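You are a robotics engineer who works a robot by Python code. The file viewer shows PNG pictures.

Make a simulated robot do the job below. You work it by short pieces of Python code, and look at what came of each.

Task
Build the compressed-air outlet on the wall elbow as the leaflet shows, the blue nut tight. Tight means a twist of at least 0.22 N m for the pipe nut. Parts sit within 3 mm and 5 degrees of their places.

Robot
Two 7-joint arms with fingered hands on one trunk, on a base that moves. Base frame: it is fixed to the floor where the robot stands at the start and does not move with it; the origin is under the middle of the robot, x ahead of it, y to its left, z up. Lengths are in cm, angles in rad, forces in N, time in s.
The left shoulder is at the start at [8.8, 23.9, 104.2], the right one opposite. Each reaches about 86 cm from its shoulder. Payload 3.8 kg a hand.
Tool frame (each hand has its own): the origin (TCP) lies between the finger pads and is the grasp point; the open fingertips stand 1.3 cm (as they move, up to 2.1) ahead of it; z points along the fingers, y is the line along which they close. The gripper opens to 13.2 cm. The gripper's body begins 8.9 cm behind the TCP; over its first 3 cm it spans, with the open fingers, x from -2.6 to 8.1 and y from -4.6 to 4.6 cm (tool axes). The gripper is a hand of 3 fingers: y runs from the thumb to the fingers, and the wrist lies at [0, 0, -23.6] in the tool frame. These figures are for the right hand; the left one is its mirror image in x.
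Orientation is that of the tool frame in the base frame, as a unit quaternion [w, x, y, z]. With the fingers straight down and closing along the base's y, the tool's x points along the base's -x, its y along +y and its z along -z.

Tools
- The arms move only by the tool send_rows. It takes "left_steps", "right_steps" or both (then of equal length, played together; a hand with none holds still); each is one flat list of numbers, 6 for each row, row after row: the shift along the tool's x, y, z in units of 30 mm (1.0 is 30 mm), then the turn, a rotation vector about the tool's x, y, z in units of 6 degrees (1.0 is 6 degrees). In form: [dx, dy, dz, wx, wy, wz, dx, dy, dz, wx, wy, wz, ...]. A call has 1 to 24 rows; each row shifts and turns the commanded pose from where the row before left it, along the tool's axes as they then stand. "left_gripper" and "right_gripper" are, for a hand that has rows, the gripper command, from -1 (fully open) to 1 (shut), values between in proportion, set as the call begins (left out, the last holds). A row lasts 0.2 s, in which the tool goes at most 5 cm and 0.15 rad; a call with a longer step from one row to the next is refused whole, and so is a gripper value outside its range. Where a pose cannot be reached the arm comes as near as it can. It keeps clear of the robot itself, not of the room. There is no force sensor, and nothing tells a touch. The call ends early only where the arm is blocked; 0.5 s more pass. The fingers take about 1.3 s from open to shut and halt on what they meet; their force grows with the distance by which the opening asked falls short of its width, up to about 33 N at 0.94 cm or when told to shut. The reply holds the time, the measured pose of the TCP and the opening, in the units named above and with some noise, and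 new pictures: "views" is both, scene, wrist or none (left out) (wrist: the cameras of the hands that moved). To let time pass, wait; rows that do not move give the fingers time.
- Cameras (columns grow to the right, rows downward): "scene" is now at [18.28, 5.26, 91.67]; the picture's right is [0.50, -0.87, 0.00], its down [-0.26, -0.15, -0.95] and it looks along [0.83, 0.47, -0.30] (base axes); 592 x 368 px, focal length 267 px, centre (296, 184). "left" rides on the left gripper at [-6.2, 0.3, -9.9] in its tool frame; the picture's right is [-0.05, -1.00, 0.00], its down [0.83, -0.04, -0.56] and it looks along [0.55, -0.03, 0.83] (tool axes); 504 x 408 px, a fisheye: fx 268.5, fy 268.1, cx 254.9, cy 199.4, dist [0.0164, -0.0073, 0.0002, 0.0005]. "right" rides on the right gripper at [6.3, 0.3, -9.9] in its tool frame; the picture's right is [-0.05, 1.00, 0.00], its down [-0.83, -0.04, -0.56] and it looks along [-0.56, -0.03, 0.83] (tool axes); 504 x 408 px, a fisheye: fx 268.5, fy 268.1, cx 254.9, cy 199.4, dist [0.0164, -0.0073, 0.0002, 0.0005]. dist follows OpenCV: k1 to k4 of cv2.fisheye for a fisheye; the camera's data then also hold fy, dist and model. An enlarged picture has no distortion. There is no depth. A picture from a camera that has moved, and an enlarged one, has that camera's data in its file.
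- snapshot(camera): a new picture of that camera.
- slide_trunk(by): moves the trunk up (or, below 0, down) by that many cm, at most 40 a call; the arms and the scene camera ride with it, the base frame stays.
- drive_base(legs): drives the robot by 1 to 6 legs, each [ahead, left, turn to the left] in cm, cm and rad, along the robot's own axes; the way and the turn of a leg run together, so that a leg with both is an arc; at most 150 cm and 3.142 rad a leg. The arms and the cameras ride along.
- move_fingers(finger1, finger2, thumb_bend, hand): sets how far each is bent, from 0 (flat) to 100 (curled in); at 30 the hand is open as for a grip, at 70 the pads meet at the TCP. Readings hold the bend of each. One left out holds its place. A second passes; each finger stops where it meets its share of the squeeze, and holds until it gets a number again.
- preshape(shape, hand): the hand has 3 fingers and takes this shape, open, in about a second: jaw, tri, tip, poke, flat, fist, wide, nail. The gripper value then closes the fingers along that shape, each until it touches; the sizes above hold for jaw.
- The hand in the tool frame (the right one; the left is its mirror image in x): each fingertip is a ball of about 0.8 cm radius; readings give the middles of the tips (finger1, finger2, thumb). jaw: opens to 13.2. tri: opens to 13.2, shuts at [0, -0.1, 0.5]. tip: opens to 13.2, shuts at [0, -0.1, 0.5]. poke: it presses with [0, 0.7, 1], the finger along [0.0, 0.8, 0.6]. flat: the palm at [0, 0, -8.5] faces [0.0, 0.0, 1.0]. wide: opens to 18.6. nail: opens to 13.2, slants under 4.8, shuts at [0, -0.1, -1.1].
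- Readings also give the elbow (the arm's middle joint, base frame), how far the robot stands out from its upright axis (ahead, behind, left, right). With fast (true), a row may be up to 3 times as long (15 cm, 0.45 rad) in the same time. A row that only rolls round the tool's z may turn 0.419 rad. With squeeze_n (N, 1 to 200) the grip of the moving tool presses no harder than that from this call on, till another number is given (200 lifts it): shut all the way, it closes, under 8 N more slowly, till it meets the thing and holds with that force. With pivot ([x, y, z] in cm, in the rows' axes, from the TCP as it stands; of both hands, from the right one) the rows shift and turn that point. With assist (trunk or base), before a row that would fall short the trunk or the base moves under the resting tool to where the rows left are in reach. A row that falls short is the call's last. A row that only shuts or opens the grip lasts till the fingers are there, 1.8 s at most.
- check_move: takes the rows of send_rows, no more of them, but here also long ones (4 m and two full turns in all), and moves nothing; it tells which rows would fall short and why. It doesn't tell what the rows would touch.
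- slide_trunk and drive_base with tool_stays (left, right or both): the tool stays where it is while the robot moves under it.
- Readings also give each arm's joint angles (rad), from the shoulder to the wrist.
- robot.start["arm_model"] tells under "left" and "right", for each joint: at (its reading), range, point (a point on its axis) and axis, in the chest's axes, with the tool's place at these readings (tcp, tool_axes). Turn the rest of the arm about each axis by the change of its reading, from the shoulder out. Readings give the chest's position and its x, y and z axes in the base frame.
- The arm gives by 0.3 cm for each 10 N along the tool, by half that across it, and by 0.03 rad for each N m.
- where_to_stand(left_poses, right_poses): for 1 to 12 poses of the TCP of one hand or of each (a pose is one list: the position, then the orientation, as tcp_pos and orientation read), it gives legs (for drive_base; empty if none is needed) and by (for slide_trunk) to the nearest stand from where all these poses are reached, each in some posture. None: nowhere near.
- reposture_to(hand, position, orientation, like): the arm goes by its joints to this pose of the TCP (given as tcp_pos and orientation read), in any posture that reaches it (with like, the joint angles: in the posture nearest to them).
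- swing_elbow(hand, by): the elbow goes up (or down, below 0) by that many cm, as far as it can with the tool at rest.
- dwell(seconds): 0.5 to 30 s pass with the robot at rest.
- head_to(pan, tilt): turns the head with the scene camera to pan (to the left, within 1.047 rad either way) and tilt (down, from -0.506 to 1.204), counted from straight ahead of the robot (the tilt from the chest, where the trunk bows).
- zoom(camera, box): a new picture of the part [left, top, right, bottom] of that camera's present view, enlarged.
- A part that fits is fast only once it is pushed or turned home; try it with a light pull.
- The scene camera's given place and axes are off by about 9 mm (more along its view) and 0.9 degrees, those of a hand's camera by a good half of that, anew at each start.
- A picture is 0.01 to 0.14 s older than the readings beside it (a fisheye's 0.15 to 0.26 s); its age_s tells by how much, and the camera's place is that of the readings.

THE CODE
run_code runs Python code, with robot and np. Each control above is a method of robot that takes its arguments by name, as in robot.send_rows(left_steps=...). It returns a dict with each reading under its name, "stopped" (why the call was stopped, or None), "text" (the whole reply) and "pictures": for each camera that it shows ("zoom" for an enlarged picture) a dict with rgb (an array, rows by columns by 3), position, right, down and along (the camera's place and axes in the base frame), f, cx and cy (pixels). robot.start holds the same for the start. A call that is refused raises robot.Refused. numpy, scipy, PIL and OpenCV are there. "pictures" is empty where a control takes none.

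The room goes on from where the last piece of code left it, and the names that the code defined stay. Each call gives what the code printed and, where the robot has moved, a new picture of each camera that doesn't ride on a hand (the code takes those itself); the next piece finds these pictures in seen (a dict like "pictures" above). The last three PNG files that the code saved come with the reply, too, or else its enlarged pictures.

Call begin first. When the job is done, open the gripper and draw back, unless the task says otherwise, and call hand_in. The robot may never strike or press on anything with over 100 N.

Request:
begin()

```text
The code runs in /workdir/runs/start0.
t: 0.0
left_tcp_pos: [31.3, 40.3, 105.31]
left_orientation: [-0.001, 0.0, 1.0, 0.0]
left_finger_gap: 13.17
left_shape: jaw
left_bend: [30.0, 30.0, 30.0]
left_fingertips: [[-1.23, 7.41, 0.52], [1.25, 7.38, 0.48], [-0.05, -7.53, 0.44]]
left_joint angles: [1.251, 2.489, -0.464, 2.047, -0.749, 1.614, -1.26]
left_elbow: [2.54, 47.35, 125.77]
right_tcp_pos: [36.78, 4.93, 114.1]
right_orientation: [0.0, 0.001, 1.0, 0.0]
right_finger_gap: 13.19
right_shape: jaw
right_bend: [30.0, 30.0, 30.0]
right_fingertips: [[1.1, 7.33, 0.44], [-1.28, 7.42, 0.48], [0.04, -7.49, 0.4]]
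right_joint angles: [2.578, 0.586, -0.991, 1.449, 2.096, -2.011, 0.084]
right_elbow: [36.63, -21.6, 123.78]
trunk travel left (down, up): [-35.0, 13.2]
robot x, y, heading: [-0.04, -0.11, 0.003]
stands out: [44.4, 28.0, 55.0, 29.8]
chest position: [4.72, 0.12, 104.89]
chest axes: [[0.874, 0.0, -0.4859], [0.0, 1.0, 0.0], [0.4859, 0.0, 0.874]]
head pan, tilt: [0.522, 0.309]
at 0 s; pictures: scene
```

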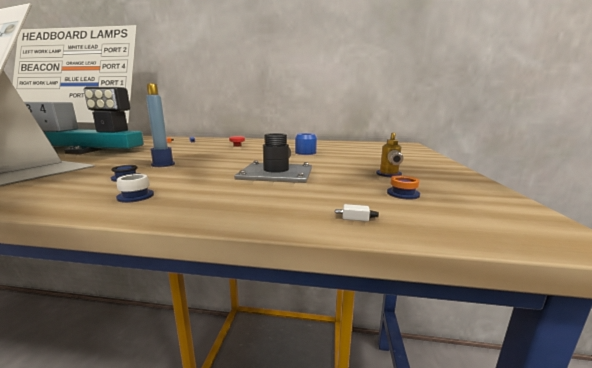

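```python
print(robot.start.keys())
for k,v in robot.start.items():
    if k!='pictures': print(k, v)
from PIL import Image
import os
print(os.getcwd())
def save(p,name):
    Image.fromarray(p['rgb']).save(name)
r=robot.snapshot(camera='left'); save(r['pictures']['left'],'l.png'); print({k:v for k,v in r['pictures']['left'].items() if k!='rgb'})
r=robot.snapshot(camera='right'); save(r['pictures']['right'],'r.png')
print(r['text'])
```

```text
dict_keys(['stopped', 'text', 't', 'left_tcp_pos', 'left_orientation', 'left_finger_gap', 'left_shape', 'left_bend', 'left_fingertips', 'left_joint angles', 'left_elbow', 'right_tcp_pos', 'right_orientation', 'right_finger_gap', 'right_shape', 'right_bend', 'right_fingertips', 'right_joint angles', 'right_elbow', 'trunk travel left (down, up)', 'robot x, y, heading', 'stands out', 'chest position', 'chest axes', 'head pan, tilt', 'pictures', 'arm_model'])
stopped None
text t: 0.0
left_tcp_pos: [31.3, 40.3, 105.31]
left_orientation: [-0.001, 0.0, 1.0, 0.0]
left_finger_gap: 13.17
left_shape: jaw
left_bend: [30.0, 30.0, 30.0]
left_fingertips: [[-1.23, 7.41, 0.52], [1.25, 7.38, 0.48], [-0.05, -7.53, 0.44]]
left_joint angles: [1.251, 2.489, -0.464, 2.047, -0.749, 1.614, -1.26]
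left_elbow: [2.54, 47.35, 125.77]
right_tcp_pos: [36.78, 4.93, 114.1]
right_orientation: [0.0, 0.001, 1.0, 0.0]
right_finger_gap: 13.19
right_shape: jaw
right_bend: [30.0, 30.0, 30.0]
right_fingertips: [[1.1, 7.33, 0.44], [-1.28, 7.42, 0.48], [0.04, -7.49, 0.4]]
right_joint angles: [2.578, 0.586, -0.991, 1.449, 2.096, -2.011, 0.084]
right_elbow: [36.63, -21.6, 123.78]
trunk travel left (down, up): [-35.0, 13.2]
robot x, y, heading: [-0.04, -0.11, 0.003]
stands out: [44.4, 28.0, 55.0, 29.8]
chest position: [4.72, 0.12, 104.89]
chest axes: [[0.874, 0.0, -0.4859], [0.0, 1.0, 0.0], [0.4859, 0.0, 0.874]]
head pan, tilt: [0.522, 0.309]
t 0.0
left_tcp_pos [31.3, 40.3, 105.31]
left_orientation [-0.001, 0.0, 1.0, 0.0]
left_finger_gap 13.17
left_shape jaw
left_bend [30.0, 30.0, 30.0]
left_fingertips [[-1.23, 7.41, 0.52], [1.25, 7.38, 0.48], [-0.05, -7.53, 0.44]]
left_joint angles [1.251, 2.489, -0.464, 2.047, -0.749, 1.614, -1.26]
left_elbow [2.54, 47.35, 125.77]
right_tcp_pos [36.78, 4.93, 114.1]
right_orientation [0.0, 0.001, 1.0, 0.0]
right_finger_gap 13.19
right_shape jaw
right_bend [30.0, 30.0, 30.0]
right_fingertips [[1.1, 7.33, 0.44], [-1.28, 7.42, 0.48], [0.04, -7.49, 0.4]]
right_joint angles [2.578, 0.586, -0.991, 1.449, 2.096, -2.011, 0.084]
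right_elbow [36.63, -21.6, 123.78]
trunk travel left (down, up) [-35.0, 13.2]
robot x, y, heading [-0.04, -0.11, 0.003]
stands out [44.4, 28.0, 55.0, 29.8]
chest position [4.72, 0.12, 104.89]
chest axes [[0.874, 0.0, -0.4859], [0.0, 1.0, 0.0], [0.4859, 0.0, 0.874]]
head pan, tilt [0.522, 0.309]
arm_model {'left': {'at': [1.2514, 2.48866, -0.46478, 2.04797, -0.7491, 1.61478, -1.25995], 'range': [[-1.15192, 2.96706], [-0.40143, 2.56563], [-2.56563, 2.56563], [0.03491, 2.51327], [-2.86234, 2.86234], [-2.00713, 2.00713], [-3.00197, 3.00197]], 'point': [[2.0, 17.39, 0.0], [3.94, 23.88, 1.34], [-1.38, 30.89, 5.35], [-11.94, 47.34, 17.01], [-4.82, 46.38, 23.92], [11.57, 40.2, 34.05], [14.25, 40.2, 29.24]], 'axis': [[0.0, -0.9553, -0.2955], [0.3139, -0.2806, 0.907], [0.55, -0.725, -0.4146], [0.5511, 0.6881, -0.4721], [-0.81, 0.3053, -0.5006], [0.2671, 0.9522, 0.1485], [-0.4859, 0.0, 0.874]], 'slides': [False, False, False, False, False, False, False], 'tcp': [23.06, 40.2, 13.39], 'tool_axes': [[-0.874, -0.0002, -0.4859], [-0.0002, 1.0, -0.0001], [0.4859, 0.0, -0.874]]}, 'right': {'at': [2.5782, 0.58713, -0.99205, 1.44897, 2.09614, -2.00992, 0.08325], 'range': [[-1.15192, 2.96706], [-0.40143, 2.56563], [-2.56563, 2.56563], [0.03491, 2.51327], [-2.86234, 2.86234], [-2.00713, 2.00713], [-3.00197, 3.00197]], 'point': [[2.0, -17.39, 0.0], [3.09, -23.18, 3.6], [8.04, -23.48, 11.9], [18.61, -21.48, 31.96], [17.65, -13.3, 37.59], [12.17, 4.95, 44.39], [14.84, 4.95, 39.58]], 'axis': [[0.0, -0.9553, 0.2955], [0.8454, -0.1578, -0.5102], [0.5122, -0.0309, 0.8583], [-0.7905, -0.4077, 0.4571], [-0.2711, 0.9021, 0.3358], [0.8716, 0.082, 0.4833], [0.4849, -0.0001, -0.8746]], 'slides': [False, False, False, False, False, False, False], 'tcp': [23.63, 4.95, 23.72], 'tool_axes': [[-0.8746, 0.0011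, -0.4849], [0.001, 1.0, 0.0005], [0.4849, -0.0001, -0.8746]]}}
/workdir/runs/start0
{'position': array([ 37.64,  40.54, 115.46]), 'right': array([ 5.230e-02, -9.986e-01, -2.000e-04]), 'down': array([-0.8312, -0.0436,  0.5542]), 'along': array([-0.5536, -0.0288, -0.8324]), 'f': 268.5, 'cx': 254.9, 'cy': 199.4, 'fy': 268.1, 'dist': array([ 0.0164, -0.0073,  0.0002,  0.0005]), 'model': 'fisheye', 'age_s': 0.175}
taken
at 0 s; pictures: l.png, r.png
```

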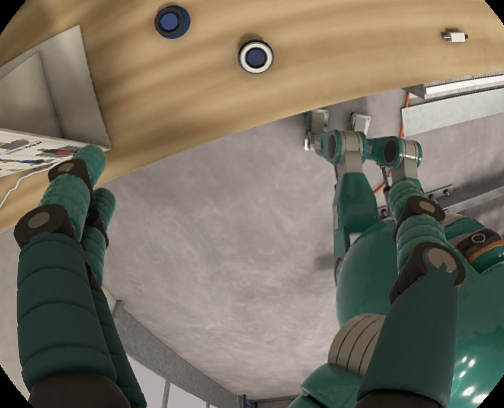

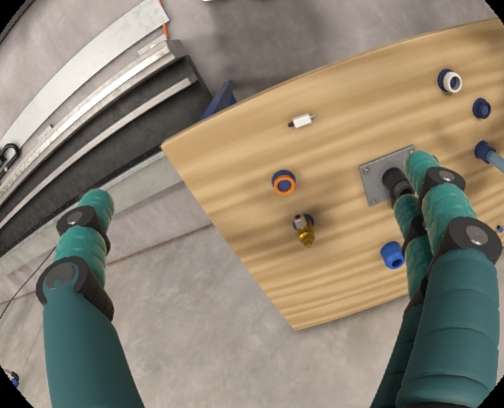

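```python
r=robot.zoom(camera='scene',box=[200,100,440,240]); save(r['pictures']['zoom'],'z1.png')
r=robot.zoom(camera='scene',box=[80,70,260,220]); save(r['pictures']['zoom'],'z2.png')
r=robot.head_to(pan=1.047,tilt=0.1); print(r['text'])
```

```text
t: 1.1
left_tcp_pos: [31.29, 40.31, 105.31]
left_orientation: [-0.001, 0.0, 1.0, 0.0]
left_finger_gap: 13.17
left_shape: jaw
left_bend: [30.0, 30.0, 30.0]
left_fingertips: [[-1.23, 7.41, 0.52], [1.25, 7.38, 0.48], [-0.05, -7.53, 0.44]]
left_joint angles: [1.251, 2.489, -0.464, 2.047, -0.749, 1.614, -1.26]
left_elbow: [2.54, 47.35, 125.77]
right_tcp_pos: [36.78, 4.93, 114.1]
right_orientation: [0.0, 0.001, 1.0, 0.0]
right_finger_gap: 13.19
right_shape: jaw
right_bend: [30.0, 30.0, 30.0]
right_fingertips: [[1.1, 7.33, 0.44], [-1.28, 7.42, 0.48], [0.04, -7.49, 0.4]]
right_joint angles: [2.578, 0.586, -0.991, 1.449, 2.096, -2.011, 0.084]
right_elbow: [36.63, -21.6, 123.78]
trunk travel left (down, up): [-35.0, 13.2]
robot x, y, heading: [-0.04, -0.11, 0.003]
stands out: [44.4, 28.0, 55.0, 29.8]
chest position: [4.72, 0.12, 104.89]
chest axes: [[0.874, 0.0, -0.4859], [0.0, 1.0, 0.0], [0.4859, 0.0, 0.874]]
head pan, tilt: [0.6, 0.101]
cut short: leg 1
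at 1 s; pictures: scene, z1.png, z2.png
```

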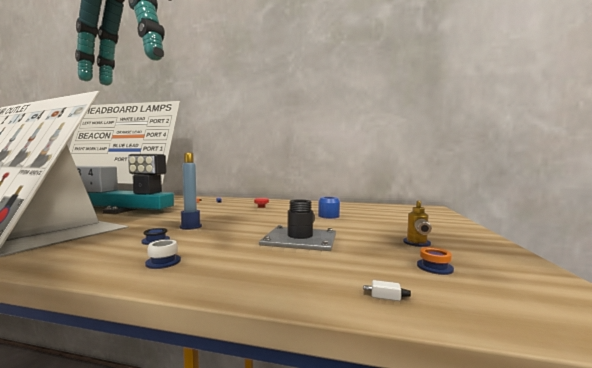

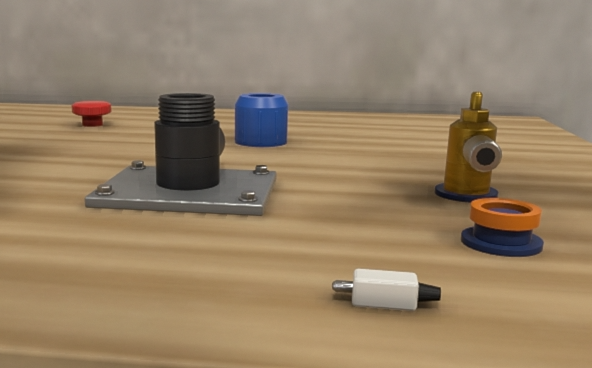

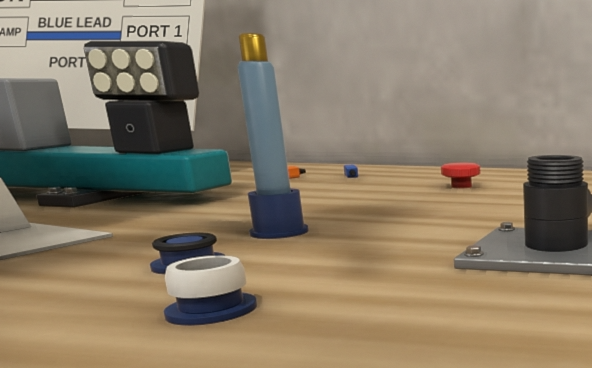

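```python
import cv2, time
from scipy.spatial.transform import Rotation as Rot
np.set_printoptions(precision=3,suppress=True)
def q2R(q): return Rot.from_quat([q[1],q[2],q[3],q[0]]).as_matrix()
def R2q(R):
    q=Rot.from_matrix(R).as_quat(); return [q[3],q[0],q[1],q[2]]
def ray(p,u,v):
    if p.get('model')=='fisheye':
        K=np.array([[p['f'],0,p['cx']],[0,p['fy'],p['cy']],[0,0,1]])
        x,y=cv2.fisheye.undistortPoints(np.array([[[u,v]]],float),K,np.array(p['dist'],float))[0,0]
    else:
        x=(u-p['cx'])/p['f']; y=(v-p['cy'])/p.get('fy',p['f'])
    d=x*np.array(p['right'])+y*np.array(p['down'])+np.array(p['along'])
    return np.array(p['position'],float), d/np.linalg.norm(d)
def proj(p,X):
    d=np.array(X,float)-np.array(p['position'])
    c=np.array([d@p['right'],d@p['down'],d@p['along']])
    if p.get('model')=='fisheye':
        r=np.hypot(c[0],c[1]); th=np.arctan2(r,c[2]); k=p['dist']
        td=th*(1+k[0]*th**2+k[1]*th**4+k[2]*th**6+k[3]*th**8)
        return np.array([p['cx']+p['f']*td*c[0]/r,p['cy']+p['fy']*td*c[1]/r])
    return np.array([p['cx']+p['f']*c[0]/c[2],p['cy']+p.get('fy',p['f'])*c[1]/c[2]])
def tri(rays):
    A=np.zeros((3,3));b=np.zeros(3)
    for o,d in rays:
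        M=np.eye(3)-np.outer(d,d);A+=M;b+=M@o
    X=np.linalg.solve(A,b)
    return X,[round(float(np.linalg.norm(np.cross(X-o,d))),2) for o,d in rays]
def onz(p,u,v,z):
    o,d=ray(p,u,v); return o+d*(z-o[2])/d[2]
S0=robot.start['pictures']['scene']
L0=robot.snapshot(camera='left')['pictures']['left']; R0=robot.snapshot(camera='right')['pictures']['right']
print('white',tri([ray(S0,132,180),ray(L0,256,56),ray(R0,453,82)]))
print('plug',tri([ray(S0,356,210),ray(L0,456,37),ray(R0,302,120)]))
print('black',tri([ray(S0,124,168),ray(L0,172,19),ray(R0,483,108)]))
print('orange',tri([ray(S0,404,180),ray(R0,284,184)]))
print('nut',tri([ray(S0,306,135),ray(R0,394,259)]))
for uv in [(162,146),(296,331),(480,25),(300,75)]: print(onz(R0,*uv,82))
for uv in [(111,148),(80,25),(0,128),(0,66),(300,112)]: print(onz(L0,*uv,82))
r=robot.head_to(pan=1.047,tilt=0.1); print(r['text'][-200:])
```

```text
white (array([35.714, 40.287, 81.937]), [0.71, 0.1, 0.77])
plug (array([43.82 , 12.437, 80.807]), [0.3, 0.26, 0.05])
black (array([40.204, 50.701, 81.206]), [0.75, 0.36, 1.05])
orange (array([55.958,  9.584, 81.117]), [0.31, 0.31])
nut (array([77.055, 36.455, 83.237]), [0.22, 0.22])
[ 46.519 -11.813  82.   ]
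[109.89   14.123  82.   ]
[22.899 46.346 82.   ]
[36.066 11.847 82.   ]
[23.325 60.906 82.   ]
[41.587 63.656 82.   ]
[28.244 85.381 82.   ]
[39.028 81.696 82.   ]
[29.08  34.341 82.   ]
.003]
stands out: [44.4, 28.0, 55.0, 29.8]
chest position: [4.72, 0.12, 104.89]
chest axes: [[0.874, 0.0, -0.4859], [0.0, 1.0, 0.0], [0.4859, 0.0, 0.874]]
head pan, tilt: [0.6, 0.101]
cut short: leg 1
at 2 s; pictures: scene
```

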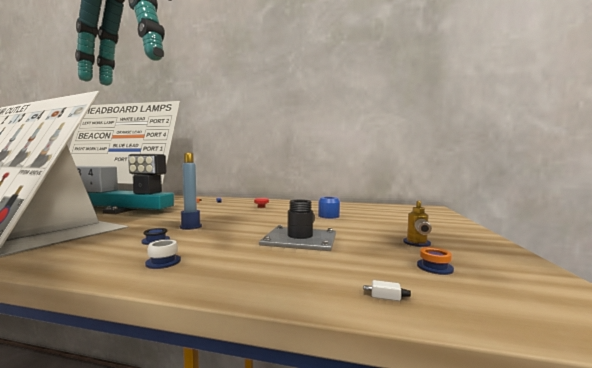

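```python
last={'r':r}
def upd(r):
    if 'left_tcp_pos' in r: last['r']=r
    return r
def pose(h):
    r=last['r']; return np.array(r[h+'_tcp_pos'],float), q2R(r[h+'_orientation'])
def mkrows(p0,R0,p1,R1,ds=4.0,da=0.14,n=None):
    rv=Rot.from_matrix(R0.T@R1).as_rotvec()
    if n is None: n=max(1,int(np.ceil(max(np.linalg.norm(p1-p0)/ds,np.linalg.norm(rv)/da))))
    rows=[];R=R0.copy()
    for i in range(n):
        d=R.T@((p1-p0)/n)
        rows.append(list(d/3.0)+list(rv/n/np.radians(6)))
        R=R@Rot.from_rotvec(rv/n).as_matrix()
    return rows
def flat(rows): return [float(x) for r in rows for x in r]
def st(h=None):
    r=last['r']
    for hh in ([h] if h else ['left','right']):
        print(hh,r[hh+'_tcp_pos'],r[hh+'_orientation'],'gap',r[hh+'_finger_gap'],'j',r[hh+'_joint angles'],'elb',r[hh+'_elbow'])
def send(h,rows,**kw):
    out=None
    for i in range(0,len(rows),24):
        out=upd(robot.send_rows(**{h+'_steps':flat(rows[i:i+24])},**kw))
        if out['stopped']: print('STOPPED',out['stopped']); break
    return out
def go(h,p,R=None,ds=4.0,da=0.14,**kw):
    p0,R0=pose(h)
    if R is None: R=R0
    return send(h,mkrows(p0,R0,np.array(p,float),R,ds,da),**kw)
def chk(h,p,R):
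    p0,R0=pose(h)
    rows=mkrows(p0,R0,np.array(p,float),R,n=12)
    r=robot.check_move(**{h+'_steps':flat(rows)}); return r['text']
def Rz(a): return Rot.from_rotvec([0,0,np.radians(a)]).as_matrix()
def Ry(a): return Rot.from_rotvec([0,np.radians(a),0]).as_matrix()
def Rx(a): return Rot.from_rotvec([np.radians(a),0,0]).as_matrix()
DOWN=np.diag([-1.,1,-1])
def snap(c,name=None):
    p=robot.snapshot(camera=c)['pictures'][c]
    if name: save(p,name)
    return p
def zoom(c,box,name=None):
    p=robot.zoom(camera=c,box=[int(round(b)) for b in box])['pictures']['zoom']
    if name: save(p,name)
    return p
Rl=Rz(15)@Ry(-80)@DOWN
print(Rl)
print(chk('left',[10,70,103],Rl))
```

```text
[[-0.168 -0.259  0.951]
 [-0.045  0.966  0.255]
 [-0.985  0.    -0.174]]
left hand would fall short: row 4, 5, 6, 7, 8, 9, 10, 11, 12 (row 4: joint 2, 6 at its end (1 is at the shoulder); short by 2.2 cm and 0.087 rad; another posture of the arm reaches the last pose; with assist the robot looks for a place from which the rows are in reach)
left fingertips at the last pose, as now bent (base frame): [[8.8, 77.2, 104.1], [8.4, 77.1, 101.8], [12.4, 62.8, 103.0]]
at 2 s; pictures: scene
```

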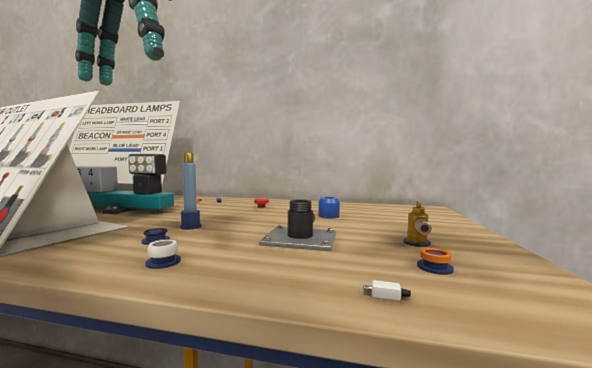

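```python
def chkpath(h,poses,n=6):
    p0,R0=pose(h); rows=[]
    for p,R in poses:
        p=np.array(p,float); rows+=mkrows(p0,R0,p,R,n=n); p0,R0=p,R
    return robot.check_move(**{h+'_steps':flat(rows)})['text']
for s in (1,-1):
    print(s,chkpath('left',[([22,48,108],Rz(s*90)@DOWN),([8,58,108],Rz(s*175)@DOWN),([3,70,104],Ry(-20)@Rz(s*180)@DOWN)]))
for uv in [(110,300),(160,350),(240,395),(252,300)]: print(onz(L0,*uv,0))
```

```text
1 left hand would fall short: row 7, 8, 9, 10, 11, 12, 13, 14, 15, 16, 17, 18 (row 7: joint 2, 6 at its end (1 is at the shoulder); short by 2.0 cm and 0.175 rad; another posture of the arm reaches the last pose; with assist the robot looks for a place from which the rows are in reach)
left fingertips at the last pose, as now bent (base frame): [[2.1, 62.5, 103.2], [4.3, 62.5, 104.0], [3.2, 77.4, 103.7]]
-1 left hand would fall short: row 7, 8, 9, 10, 11, 12, 13, 14, 15, 16, 17, 18 (row 7: joint 2, 6, 7 at its end (1 is at the shoulder); short by 2.5 cm and 0.209 rad; another posture of the arm reaches the last pose; with assist the robot looks for a place from which the rows are in reach)
left fingertips at the last pose, as now bent (base frame): [[2.1, 62.5, 103.2], [4.3, 62.5, 104.0], [3.2, 77.4, 103.7]]
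[-148.321  154.088    0.   ]
[-238.833  128.119    0.   ]
[-400.777   40.472    0.   ]
[-127.871   34.024   -0.   ]
at 2 s; pictures: scene
```

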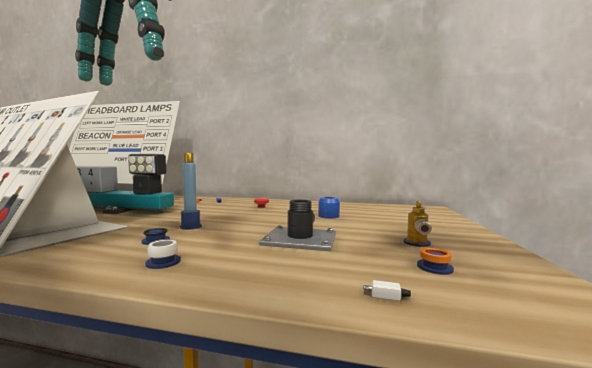

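```python
r=upd(robot.drive_base(legs=[[-25,5,0],[-5,50,0]])); print(r['text'])
```

```text
t: 8.7
left_tcp_pos: [2.04, 95.12, 105.34]
left_orientation: [-0.001, 0.001, 1.0, 0.0]
left_finger_gap: 13.17
left_shape: jaw
left_bend: [30.0, 30.0, 30.0]
left_fingertips: [[-1.23, 7.41, 0.52], [1.25, 7.38, 0.48], [-0.05, -7.53, 0.44]]
left_joint angles: [1.251, 2.489, -0.464, 2.047, -0.749, 1.614, -1.26]
left_elbow: [-27.28, 102.08, 125.42]
right_tcp_pos: [7.47, 59.83, 114.2]
right_orientation: [0.0, 0.001, 1.0, 0.0]
right_finger_gap: 13.19
right_shape: jaw
right_bend: [30.0, 30.0, 30.0]
right_fingertips: [[1.1, 7.33, 0.44], [-1.28, 7.42, 0.48], [0.04, -7.49, 0.4]]
right_joint angles: [2.578, 0.586, -0.991, 1.449, 2.096, -2.011, 0.084]
right_elbow: [6.95, 33.55, 123.9]
trunk travel left (down, up): [-35.0, 13.2]
robot x, y, heading: [-29.56, 55.05, -0.003]
stands out: [44.3, 28.0, 55.0, 29.8]
chest position: [-24.84, 54.93, 104.87]
chest axes: [[0.8741, -0.0014, -0.4858], [0.0015, 1.0, -0.0001], [0.4858, -0.0006, 0.8741]]
head pan, tilt: [0.6, 0.101]
at 9 s; pictures: scene
```

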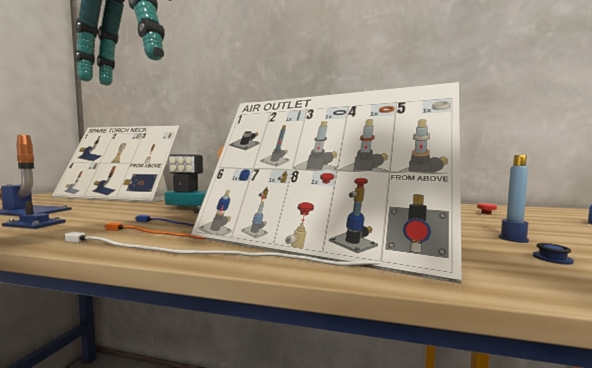

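```python
S1=seen['scene']
a=zoom('scene',[215,85,355,175],'z1.png')
a=zoom('scene',[320,90,460,178],'z2.png')
a=zoom('scene',[190,160,340,255],'z3.png')
```

```text
at 9 s; pictures: z1.png, z2.png, z3.png
```

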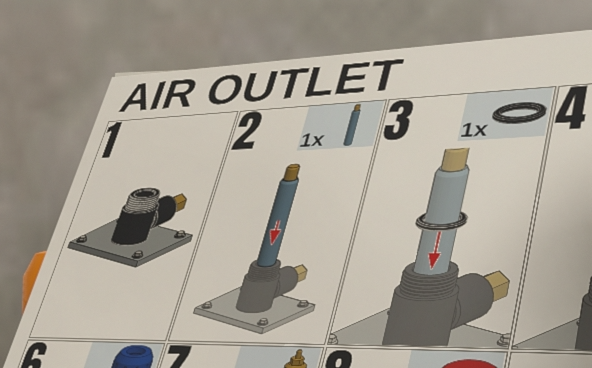

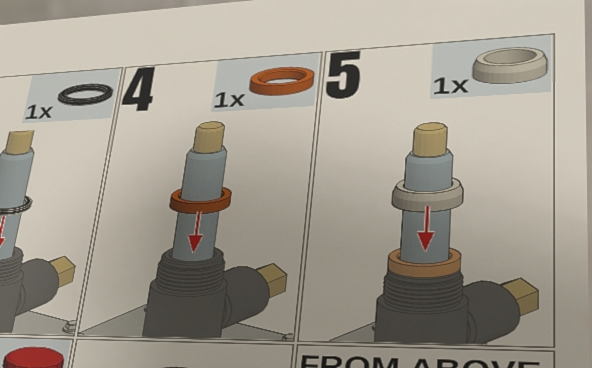

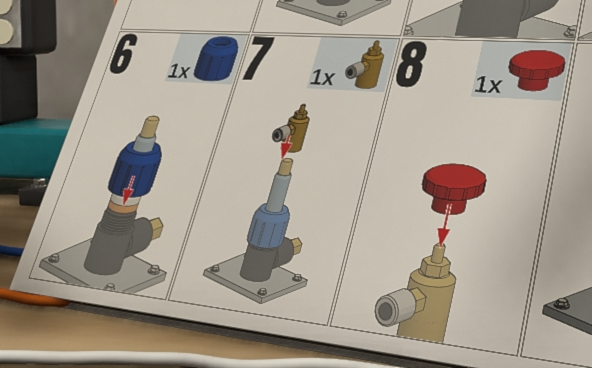

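```python
a=zoom('scene',[315,168,465,268],'z1.png')
a=zoom('scene',[295,100,405,175],'z2.png')
a=zoom('scene',[360,95,470,178],'z3.png')
```

```text
at 9 s; pictures: z1.png, z2.png, z3.png
```

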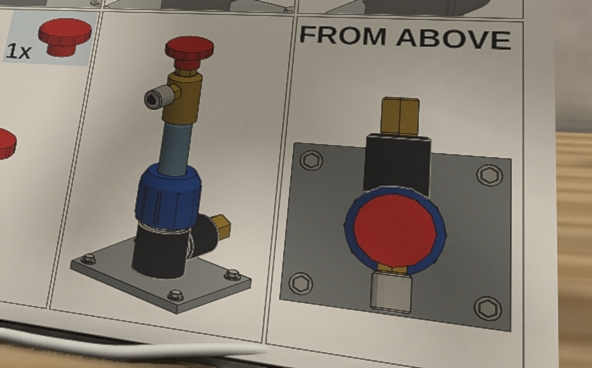

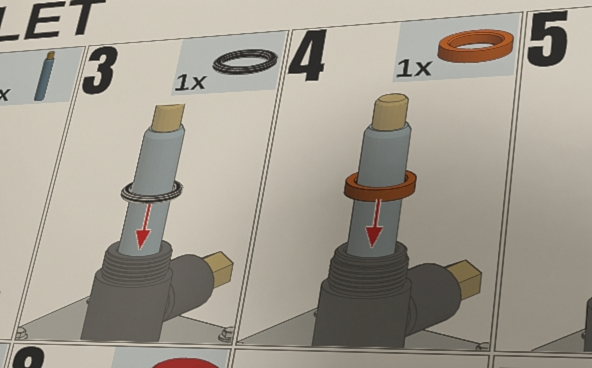

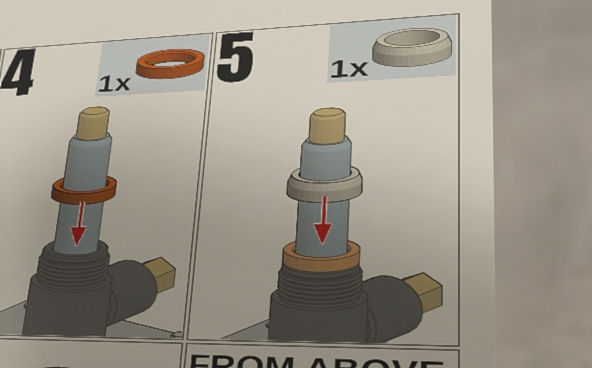

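```python
a=zoom('scene',[195,166,290,250],'z1.png')
a=zoom('scene',[270,168,385,260],'z2.png')
a=zoom('scene',[228,105,326,170],'z3.png')
```

```text
at 9 s; pictures: z1.png, z2.png, z3.png
```

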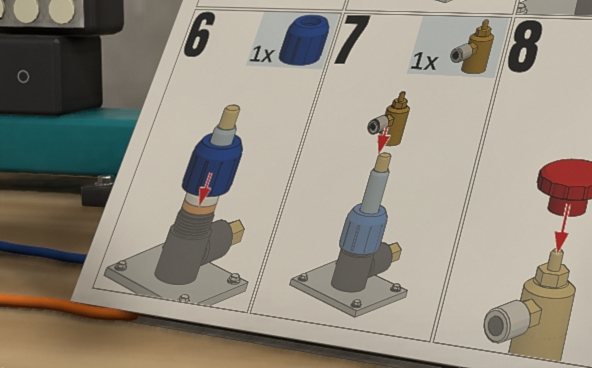

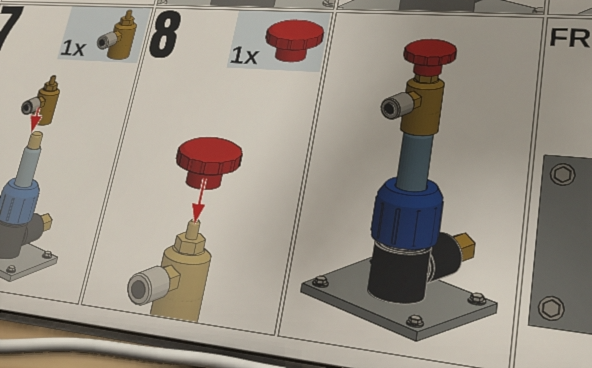

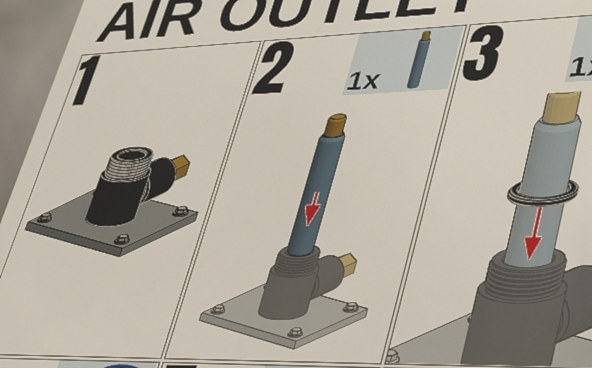

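```python
for n,uv in dict(elbow=(276,169),pipe=(162,163),valve=(391,173),red=(237,146),nut=(306,152),orange=(404,193),white=(135,196),black=(124,178)).items():
    print(n,onz(S0,*uv,80))
print('pipe',tri([ray(S0,162,152),ray(R0,485,151)]))
print('valve',tri([ray(S0,393,133),ray(R0,308,245)]))
print('plate', [tri([ray(S0,*a),ray(R0,*b)]) for a,b in [((307,179),(359,165)),((312,163),(370,207)),((236,178),(413,144))]])
print('pipe top',tri([ray(S0,153,84),ray(S1,520,155)]))
print('red',tri([ray(S0,237,138),ray(S1,486,205)]))
AM=robot.start['arm_model']
def fk(h,q,full=False):
    m=AM[h]; R=np.eye(3); t=np.zeros(3); pts=[];axs=[]
    for i in range(7):
        a=np.array(m['axis'][i]);a=a/np.linalg.norm(a);p=np.array(m['point'][i])
        pts.append(R@p+t);axs.append(R@a)
        Ri=Rot.from_rotvec(a*(q[i]-m['at'][i])).as_matrix()
        t=R@(p-Ri@p)+t; R=R@Ri
    T=R@np.array(m['tcp'])+t; RR=R@np.array(m['tool_axes']).T
    return (T,RR,np.array(pts),np.array(axs)) if full else (T,RR)
def chest(r=None):
    r=r or last['r']; return np.array(r['chest position']),np.array(r['chest axes']).T
c,C=chest()
for h in ('left','right'):
    T,RR=fk(h,last['r'][h+'_joint angles']); print(c+C@T, C@RR)
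```

```text
elbow [55.831 30.88  80.   ]
pipe [48.787 52.352 80.   ]
valve [63.108 12.907 80.   ]
red [70.702 53.11  80.   ]
nut [72.348 33.679 80.   ]
orange [53.734  9.42  80.   ]
white [35.621 38.664 80.   ]
black [39.453 48.169 80.   ]
pipe (array([48.966, 53.512, 82.205]), [0.82, 0.82])
valve (array([67.165, 13.856, 86.051]), [0.15, 0.15])
plate [(array([53.143, 23.661, 79.996]), [0.27, 0.27]), (array([63.243, 27.859, 79.975]), [0.27, 0.27]), (array([48.993, 34.776, 79.67 ]), [0.62, 0.62])]
pipe top (array([51.037, 54.822, 94.282]), [0.04, 0.04])
red (array([76.957, 58.618, 80.907]), [0.03, 0.03])
[  1.919  95.092 105.403] [[-1.     0.001  0.002]
 [ 0.001  1.    -0.   ]
 [-0.002 -0.    -1.   ]]
[  7.312  59.845 114.123] [[-1.     0.002 -0.001]
 [ 0.002  1.    -0.001]
 [ 0.001 -0.001 -1.   ]]
at 9 s; pictures: none, as the robot has not moved
```

```python
r=upd(robot.slide_trunk(by=13)); print(r['text'])
r=upd(robot.drive_base(legs=[[0,-55,0],[10,0,0],[0,0,0.385]])); print(r['text'])
r=upd(robot.head_to(pan=0,tilt=0.45))
print({k:v for k,v in r['pictures']['scene'].items() if k!='rgb'})
```

```text
t: 10.9
left_tcp_pos: [2.17, 95.1, 118.44]
left_orientation: [-0.001, 0.001, 1.0, 0.0]
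left_finger_gap: 13.17
left_shape: jaw
left_bend: [30.0, 30.0, 30.0]
left_fingertips: [[-1.23, 7.41, 0.52], [1.25, 7.38, 0.48], [-0.05, -7.53, 0.44]]
left_joint angles: [1.157, 1.763, -0.407, 1.916, -1.103, 2.014, -0.909]
left_elbow: [-20.23, 109.19, 128.14]
right_tcp_pos: [7.58, 59.71, 127.31]
right_orientation: [0.001, 0.0, 1.0, -0.001]
right_finger_gap: 13.19
right_shape: jaw
right_bend: [30.0, 30.0, 30.0]
right_fingertips: [[1.1, 7.33, 0.44], [-1.28, 7.42, 0.48], [0.04, -7.49, 0.4]]
right_joint angles: [2.18, 0.482, -0.997, 1.25, 1.986, -2.011, -0.148]
right_elbow: [0.44, 33.92, 137.15]
trunk travel left (down, up): [-48.0, 0.2]
robot x, y, heading: [-29.53, 55.06, -0.003]
stands out: [41.1, 28.0, 61.3, 30.0]
chest position: [-30.95, 54.94, 118.22]
chest axes: [[0.9918, -0.0015, -0.1281], [0.0016, 1.0, 0.0], [0.1281, -0.0002, 0.9918]]
head pan, tilt: [0.6, 0.101]
t: 19.5
left_tcp_pos: [1.88, 47.39, 118.42]
left_orientation: [-0.002, 0.0, 1.0, 0.0]
left_finger_gap: 13.17
left_shape: jaw
left_bend: [30.0, 30.0, 30.0]
left_fingertips: [[-1.23, 7.41, 0.52], [1.25, 7.38, 0.48], [-0.05, -7.53, 0.44]]
left_joint angles: [1.157, 1.766, -0.405, 1.916, -1.103, 2.012, -0.913]
left_elbow: [-20.56, 61.24, 128.31]
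right_tcp_pos: [7.35, 12.13, 127.22]
right_orientation: [0.0, -0.001, 1.0, -0.002]
right_finger_gap: 13.19
right_shape: jaw
right_bend: [30.0, 30.0, 30.0]
right_fingertips: [[1.1, 7.33, 0.44], [-1.28, 7.42, 0.48], [0.04, -7.49, 0.4]]
right_joint angles: [2.18, 0.483, -0.997, 1.251, 1.986, -2.011, -0.147]
right_elbow: [0.71, -13.59, 137.48]
trunk travel left (down, up): [-48.0, 0.2]
robot x, y, heading: [-29.59, 6.87, 0.003]
stands out: [41.0, 28.0, 61.3, 30.0]
chest position: [-31.05, 7.19, 118.16]
chest axes: [[0.9914, 0.0006, -0.1309], [-0.0006, 1.0, 0.0], [0.1309, 0.0001, 0.9914]]
head pan, tilt: [0.6, 0.101]
stopped in leg 1: the robot was blocked (the scanner: something stands in the base's way); the commanded pose is now the measured one
{'position': array([ -8.28,   7.18, 106.69]), 'right': array([ 0.001, -1.   ,  0.   ]), 'down': array([-0.435, -0.001, -0.9  ]), 'along': array([ 0.9  ,  0.001, -0.435]), 'f': 267.3, 'cx': 296.0, 'cy': 184.0, 'age_s': 0.043}
at 21 s; pictures: scene
```

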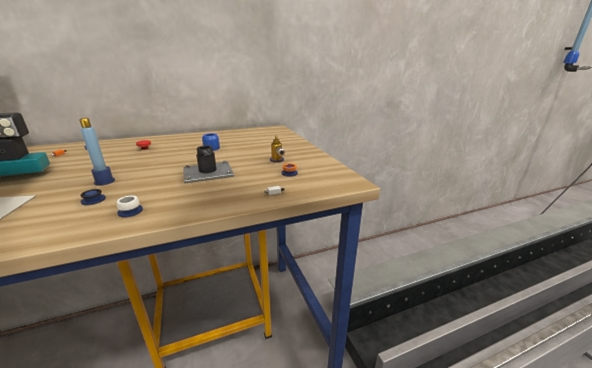

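```python
S2=seen['scene']
Ra=snap('right','r.png'); La=snap('left','l.png')
r=upd(robot.head_to(pan=-1.0,tilt=1.1)); print(r['head pan, tilt'])
```

```text
[-0.6, 1.0]
at 22 s; pictures: scene, r.png, l.png
```

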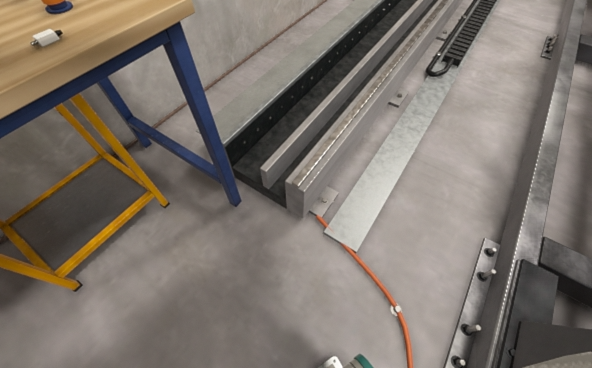

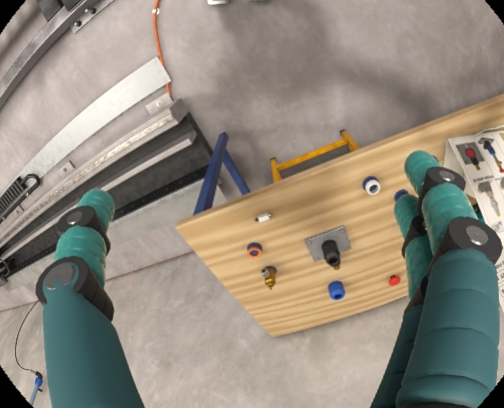

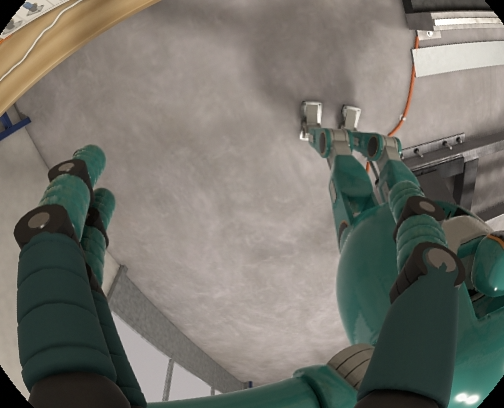

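```python
S3=seen['scene']
for uv in [(485,238),(445,365),(358,250),(325,233),(303,219),(235,205),(166,207),(78,290),(332,357),(400,312)]: print(uv,onz(S3,*uv,0))
from scipy.optimize import least_squares
def ik(h,T,R,c,C,q0=None,n=12,seed=0):
    m=AM[h]; rg=np.array(m['range']); rng=np.random.default_rng(seed)
    Tc=C.T@(np.array(T)-c); Rc=C.T@R
    mid=rg.mean(1); half=(rg[:,1]-rg[:,0])/2
    def f(q):
        t,r=fk(h,q)
        e=np.r_[(t-Tc),20*Rot.from_matrix(r@Rc.T).as_rotvec()]
        z=((q-mid)/half)[:6]
        return np.r_[e,0.15*z**3]
    res=[]
    for k in range(n):
        s=np.clip(q0,rg[:,0]+1e-3,rg[:,1]-1e-3) if (q0 is not None and k==0) else rng.uniform(rg[:,0],rg[:,1])
        o=least_squares(f,s,bounds=(rg[:,0],rg[:,1]),max_nfev=60)
        e=np.linalg.norm(o.fun[:6])
        res.append((e,o.x,o.cost))
    res.sort(key=lambda x:x[2]); return res
ang=0.385; A=np.array([np.cos(ang),np.sin(ang),0]); Lf=np.array([-np.sin(ang),np.cos(ang),0])
E=np.array([57,31,0.])
RT=Rz(np.degrees(ang))
C=RT@Ry(-7.5)
for d in (50,):
  c=E-A*(d+1.4)+np.array([0,0,118.2])
  for h in ('left','right'):
    for nm,T in dict(elbow=(57,31,87),high=(57,31,104),white=(35.7,40,82),pipe=(50,54,92),red=(76,58,81),nut=(76,36,82),valve=(66,13.5,83),orange=(56,9.6,81)).items():
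        R=RT@DOWN if h=='right' else RT@Rz(180)@DOWN
        o=ik(h,T,R,c,C,n=4)[0]; print(d,h,nm,round(o[0],2),o[1])
```

```text
(485, 238) [-22.282 -81.834   0.   ]
(445, 365) [-40.852 -34.458   0.   ]
(358, 250) [  2.638 -36.623   0.   ]
(325, 233) [ 15.478 -30.314   0.   ]
(303, 219) [ 25.562 -26.543   0.   ]
(235, 205) [47.444 -6.199  0.   ]
(166, 207) [63.232 18.634  0.   ]
(78, 290) [48.338 56.477  0.   ]
(332, 357) [-19.127  -6.398   0.   ]
(400, 312) [-22.134 -33.943   0.   ]
50 left elbow 0.0 [ 1.434  0.355 -1.631  1.227 -1.43   1.241  2.678]
50 left high 0.01 [ 1.858  0.454 -1.799  1.256 -0.973  1.302  2.56 ]
50 left white 0.0 [ 1.023  0.935 -1.485  2.131 -1.905  1.312  3.002]
50 left pipe 0.0 [ 1.372  0.938 -1.597  1.469 -1.407  1.287  2.327]
50 left red 10.14 [ 1.244  0.208 -1.714  0.191 -1.227  0.935  1.763]
50 left nut 7.57 [ 1.304 -0.067 -1.428  0.19  -1.552  1.064  2.058]
50 left valve 3.22 [ 1.418 -0.393 -1.544  0.192 -1.431  1.218  2.396]
50 left orange 0.0 [ 1.398 -0.263 -1.598  0.722 -1.498  1.258  2.801]
50 right elbow 0.0 [ 1.434  0.355 -1.631  1.226 -1.43   1.241  2.678]
50 right high 0.0 [ 1.866  0.452 -1.812  1.255 -0.96   1.295  2.554]
50 right white 0.0 [ 1.869 -0.185 -2.086  1.29  -0.884  0.762  3.002]
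50 right pipe 4.44 [ 1.616 -0.398 -1.537  0.191 -1.293  1.292  2.432]
50 right red 17.76 [ 1.332 -0.378  1.678  0.189 -1.378 -0.77  -1.206]
50 right nut 6.45 [ 1.282 -0.006 -1.344  0.189 -1.623  1.111  1.988]
50 right valve 0.0 [ 1.221  0.771 -1.578  1.391 -1.552  1.2    2.416]
50 right orange 0.0 [ 1.126  0.935 -1.585  1.858 -1.763  1.174  2.747]
at 22 s; pictures: none, as the robot has not moved
```

```python
r=upd(robot.head_to(pan=0,tilt=0.6))
r=upd(robot.drive_base(legs=[[28,1,0],[0,0,0.385]])); print(r['robot x, y, heading'],r['stopped'],r['stands out'])
S4=r['pictures']['scene']
for d,dx,z,b in ((54,4.7,104.9,29),(54,2,111.5,18)):
  C=RT@Ry(b).T if False else RT@np.array([[np.cos(np.radians(b)),0,np.sin(np.radians(b))],[0,1,0],[-np.sin(np.radians(b)),0,np.cos(np.radians(b))]]).T
  c=E-A*(d-dx)+np.array([0,0,z])
  if z<105: print(RT.T@C)
  for h in ('left','right'):
    for nm,T in dict(elbow=(57,31,87),high=(57,31,104),white=(35.7,40,82),pipe=(50,54,92),red=(76,58,81),nut=(76,36,82),valve=(66,13.5,83),orange=(56,9.6,81)).items():
        R=RT@DOWN if h=='right' else RT@Rz(180)@DOWN
        o=ik(h,T,R,c,C,n=4)[0]; print(z,h,nm,round(o[0],2),o[1])
print(chest(robot.start)[1])
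```

```text
[-1.01, 7.92, 0.382] None [41.0, 28.0, 61.3, 30.0]
[[ 0.875  0.    -0.485]
 [-0.     1.     0.   ]
 [ 0.485  0.     0.875]]
104.9 left elbow 0.0 [ 1.353  0.353 -1.67   1.337 -1.173  1.315  2.679]
104.9 left high 0.0 [ 1.684  0.374 -1.734  1.116 -0.819  1.528  2.479]
104.9 left white 0.0 [ 1.477  0.894 -2.012  2.282 -1.414  0.941  3.002]
104.9 left pipe 0.0 [ 1.319  0.915 -1.702  1.509 -1.183  1.411  2.296]
104.9 left red 8.02 [ 1.082  0.146 -1.961  0.191 -0.951  1.154  1.739]
104.9 left nut 5.74 [ 1.151 -0.13  -1.578  0.191 -1.311  1.287  2.051]
104.9 left valve 1.81 [ 1.314 -0.401 -1.57   0.305 -1.214  1.421  2.45 ]
104.9 left orange 0.0 [ 1.404 -0.209 -1.663  0.986 -1.134  1.266  2.888]
104.9 right elbow 0.0 [ 1.353  0.353 -1.67   1.336 -1.173  1.315  2.678]
104.9 right high 0.0 [ 1.684  0.374 -1.734  1.115 -0.819  1.528  2.478]
104.9 right white 0.0 [ 1.747 -0.097 -1.867  1.448 -0.795  0.914  3.002]
104.9 right pipe 4.12 [ 1.516 -0.401 -1.569  0.262 -1.054  1.453  2.46 ]
104.9 right red 15.46 [ 1.08  -0.286 -1.005  0.188 -1.971  0.985  2.195]
104.9 right nut 4.62 [ 1.133 -0.065 -1.569  0.19  -1.321  1.333  1.983]
104.9 right valve 0.01 [ 1.396  0.731 -2.046  1.545 -1.065  1.059  2.343]
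104.9 right orange 0.0 [ 1.092  0.976 -1.637  2.025 -1.494  1.267  2.759]
111.5 left elbow 0.0 [ 1.389  0.333 -1.647  1.214 -1.296  1.293  2.633]
111.5 left high 0.0 [ 1.725  0.396 -1.701  1.115 -0.955  1.467  2.499]
111.5 left white 8.35 [ 1.739 -0.401  2.566  1.953 -1.591 -1.395 -2.752]
111.5 left pipe 0.0 [ 1.346  0.897 -1.65   1.423 -1.286  1.356  2.276]
111.5 left red 9.96 [ 1.108  0.176 -1.198  0.191 -1.743  1.074  1.763]
111.5 left nut 7.45 [ 1.224 -0.092 -1.453  0.191 -1.486  1.15   2.048]
111.5 left valve 3.07 [ 1.366 -0.401 -1.564  0.215 -1.318  1.305  2.392]
111.5 left orange 0.0 [ 1.373 -0.25  -1.6    0.79  -1.357  1.302  2.806]
111.5 right elbow 0.0 [ 1.389  0.333 -1.647  1.214 -1.296  1.293  2.633]
111.5 right high 0.0 [ 1.725  0.396 -1.701  1.115 -0.955  1.467  2.499]
111.5 right white 0.0 [ 1.755 -0.121 -1.941  1.337 -0.916  0.891  3.002]
111.5 right pipe 4.82 [ 1.562 -0.401 -1.559  0.201 -1.176  1.357  2.42 ]
111.5 right red 17.44 [ 1.22  -0.226 -1.481  0.19  -1.531  0.817  2.206]
111.5 right nut 6.34 [ 1.188 -0.034 -1.225  0.191 -1.713  1.215  1.98 ]
111.5 right valve 0.0 [ 1.183  0.759 -1.614  1.406 -1.44   1.264  2.392]
111.5 right orange 4.05 [ 1.709 -0.401  2.566  1.723 -1.664 -1.236 -2.52 ]
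[[ 0.874  0.     0.486]
 [ 0.     1.     0.   ]
 [-0.486  0.     0.874]]
at 27 s; pictures: scene
```

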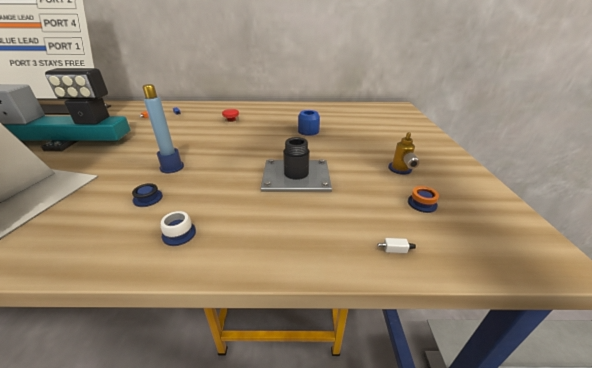

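```python
S4=seen['scene']
def W(a,l,z): return A*a+Lf*l+np.array([0,0,z])
def AL(p): p=np.array(p,float); return np.array([p@A,p@Lf,p[2]])
def RD(yaw=0): return Rz(np.degrees(ang)+yaw)@DOWN
st(); print(AL(pose('left')[0]),AL(pose('right')[0]),AL(E),AL(last['r']['chest position']))
c,C=chest()
def repost(h,p,R,like=None):
    kw={} if like is None else dict(like=[float(x) for x in like])
    r=upd(robot.reposture_to(hand=h,position=[float(x) for x in p],orientation=[float(x) for x in R2q(R)],**kw))
    print(r['stopped']); st(h); return r
o=ik('right',W(42,-18,112),RD(0),c,C,q0=[1.4,0.4,-1.65,1.3,1.8,-1.3,-0.46],n=1); print(o)
o2=ik('left',W(42,28,112),RD(0),c,C,q0=[1.4,0.4,-1.65,1.3,-1.3,1.3,-0.46],n=1); print(o2)
```

```text
left [13.01, 57.12, 118.36] [-0.001, -0.188, 0.982, 0.0] gap 13.17 j [1.157, 1.766, -0.405, 1.916, -1.101, 2.012, -0.913] elb [-13.18, 61.87, 127.82]
right [31.15, 26.38, 127.09] [0.0, -0.187, 0.982, -0.002] gap 13.19 j [2.18, 0.483, -0.997, 1.251, 1.986, -2.011, -0.147] elb [34.64, 0.19, 136.66]
[ 33.51   48.053 118.36 ] [ 38.777  12.75  127.09 ] [64.47   7.324  0.   ] [  0.329   8.002 118.14 ]
[(np.float64(0.0005470758055940835), array([ 2.021,  1.407, -1.532,  1.91 ,  2.012, -1.597, -0.671]), np.float64(0.005209945144410389))]
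[(np.float64(0.00039769285398202214), array([ 2.097,  1.28 , -1.584,  1.918, -1.091,  1.537, -0.538]), np.float64(0.003567526602247367))]
at 27 s; pictures: none, as the robot has not moved
```

```python
repost('right',W(42,-18,116),RD(0),o[0][1])
repost('left',W(42,28,116),RD(0),o2[0][1])
La=snap('left','l.png'); Ra=snap('right','r.png')
```

```text
None
right [45.7, -0.91, 115.99] [0.001, -0.19, 0.982, 0.002] gap 13.19 j [1.984, 1.384, -1.4, 1.833, 2.033, -1.719, -0.675] elb [34.91, -28.16, 133.62]
None
left [28.48, 41.78, 115.9] [0.0, -0.19, 0.982, 0.002] gap 13.17 j [2.1, 1.269, -1.48, 1.848, -1.061, 1.655, -0.545] elb [3.29, 57.5, 135.54]
at 32 s; pictures: scene, l.png, r.png
```

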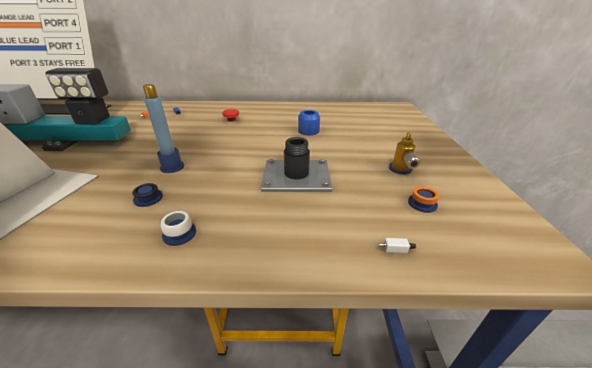

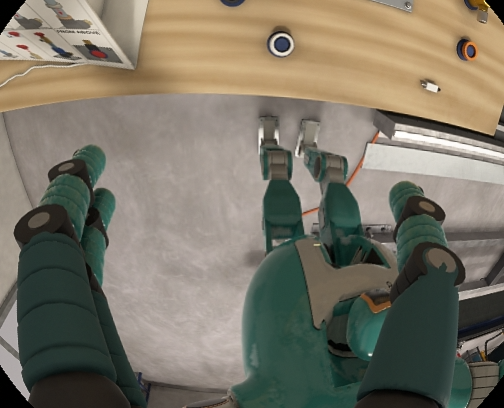

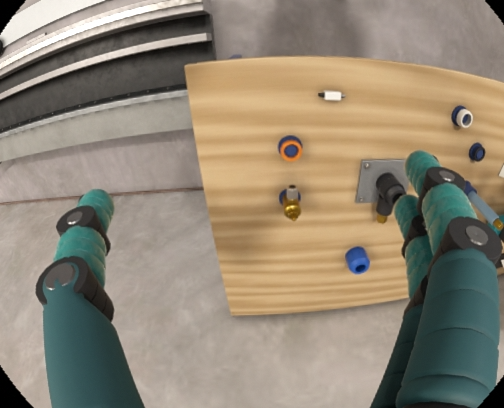

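```python
t0=last['r']['t']
r=upd(robot.drive_base(legs=[[11,0,0]])); print(r['robot x, y, heading'],r['stopped'],r['t']-t0, AL(r['chest position']))
def P7(p,R): return [float(x) for x in p]+[float(x) for x in R2q(R)]
print(robot.where_to_stand(left_poses=[P7([76,58,81.5],RD(0))])['text'])
print(robot.where_to_stand(right_poses=[P7([76,36,82],RD(0))])['text'])
print(robot.where_to_stand(left_poses=[P7([76,36,82],RD(0))])['text'])
La=snap('left','l.png')
```

```text
[9.02, 12.16, 0.382] None 1.7999999999999972 [ 11.22    7.959 118.1  ]
legs: [[15.0, 0.0, 0.0], [0.0, 0.0, -0.262]]
by: -10.0
legs: [[15.0, 7.5, 0.0]]
by: -10.0
legs: [[15.0, 0.0, 0.0], [0.0, 0.0, -0.262]]
by: -10.0
at 34 s; pictures: scene, l.png
```

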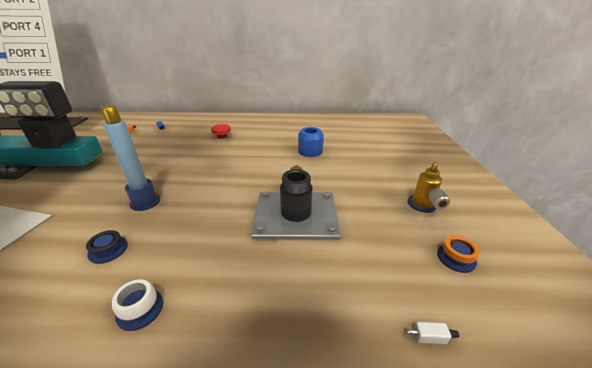

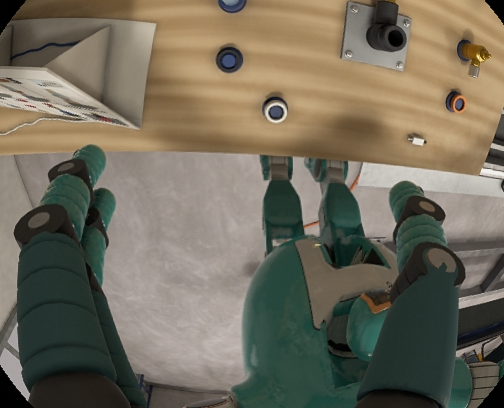

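```python
S5=seen['scene']
a=zoom('scene',[60,220,210,335],'z1.png'); print({k:v for k,v in a.items() if k!='rgb'},a['rgb'].shape)
a=zoom('scene',[235,120,365,245],'z2.png')
a=zoom('scene',[380,155,520,278],'z3.png')
```

```text
{'position': array([ 28.05,  19.89, 105.16]), 'right': array([ 0.37 , -0.929,  0.   ]), 'down': array([-0.525, -0.209, -0.825]), 'along': array([ 0.766,  0.305, -0.565]), 'f': 855.3, 'cx': 811.2, 'cy': -115.2, 'age_s': 0.053} (368, 592, 3)
at 34 s; pictures: z1.png, z2.png, z3.png
```

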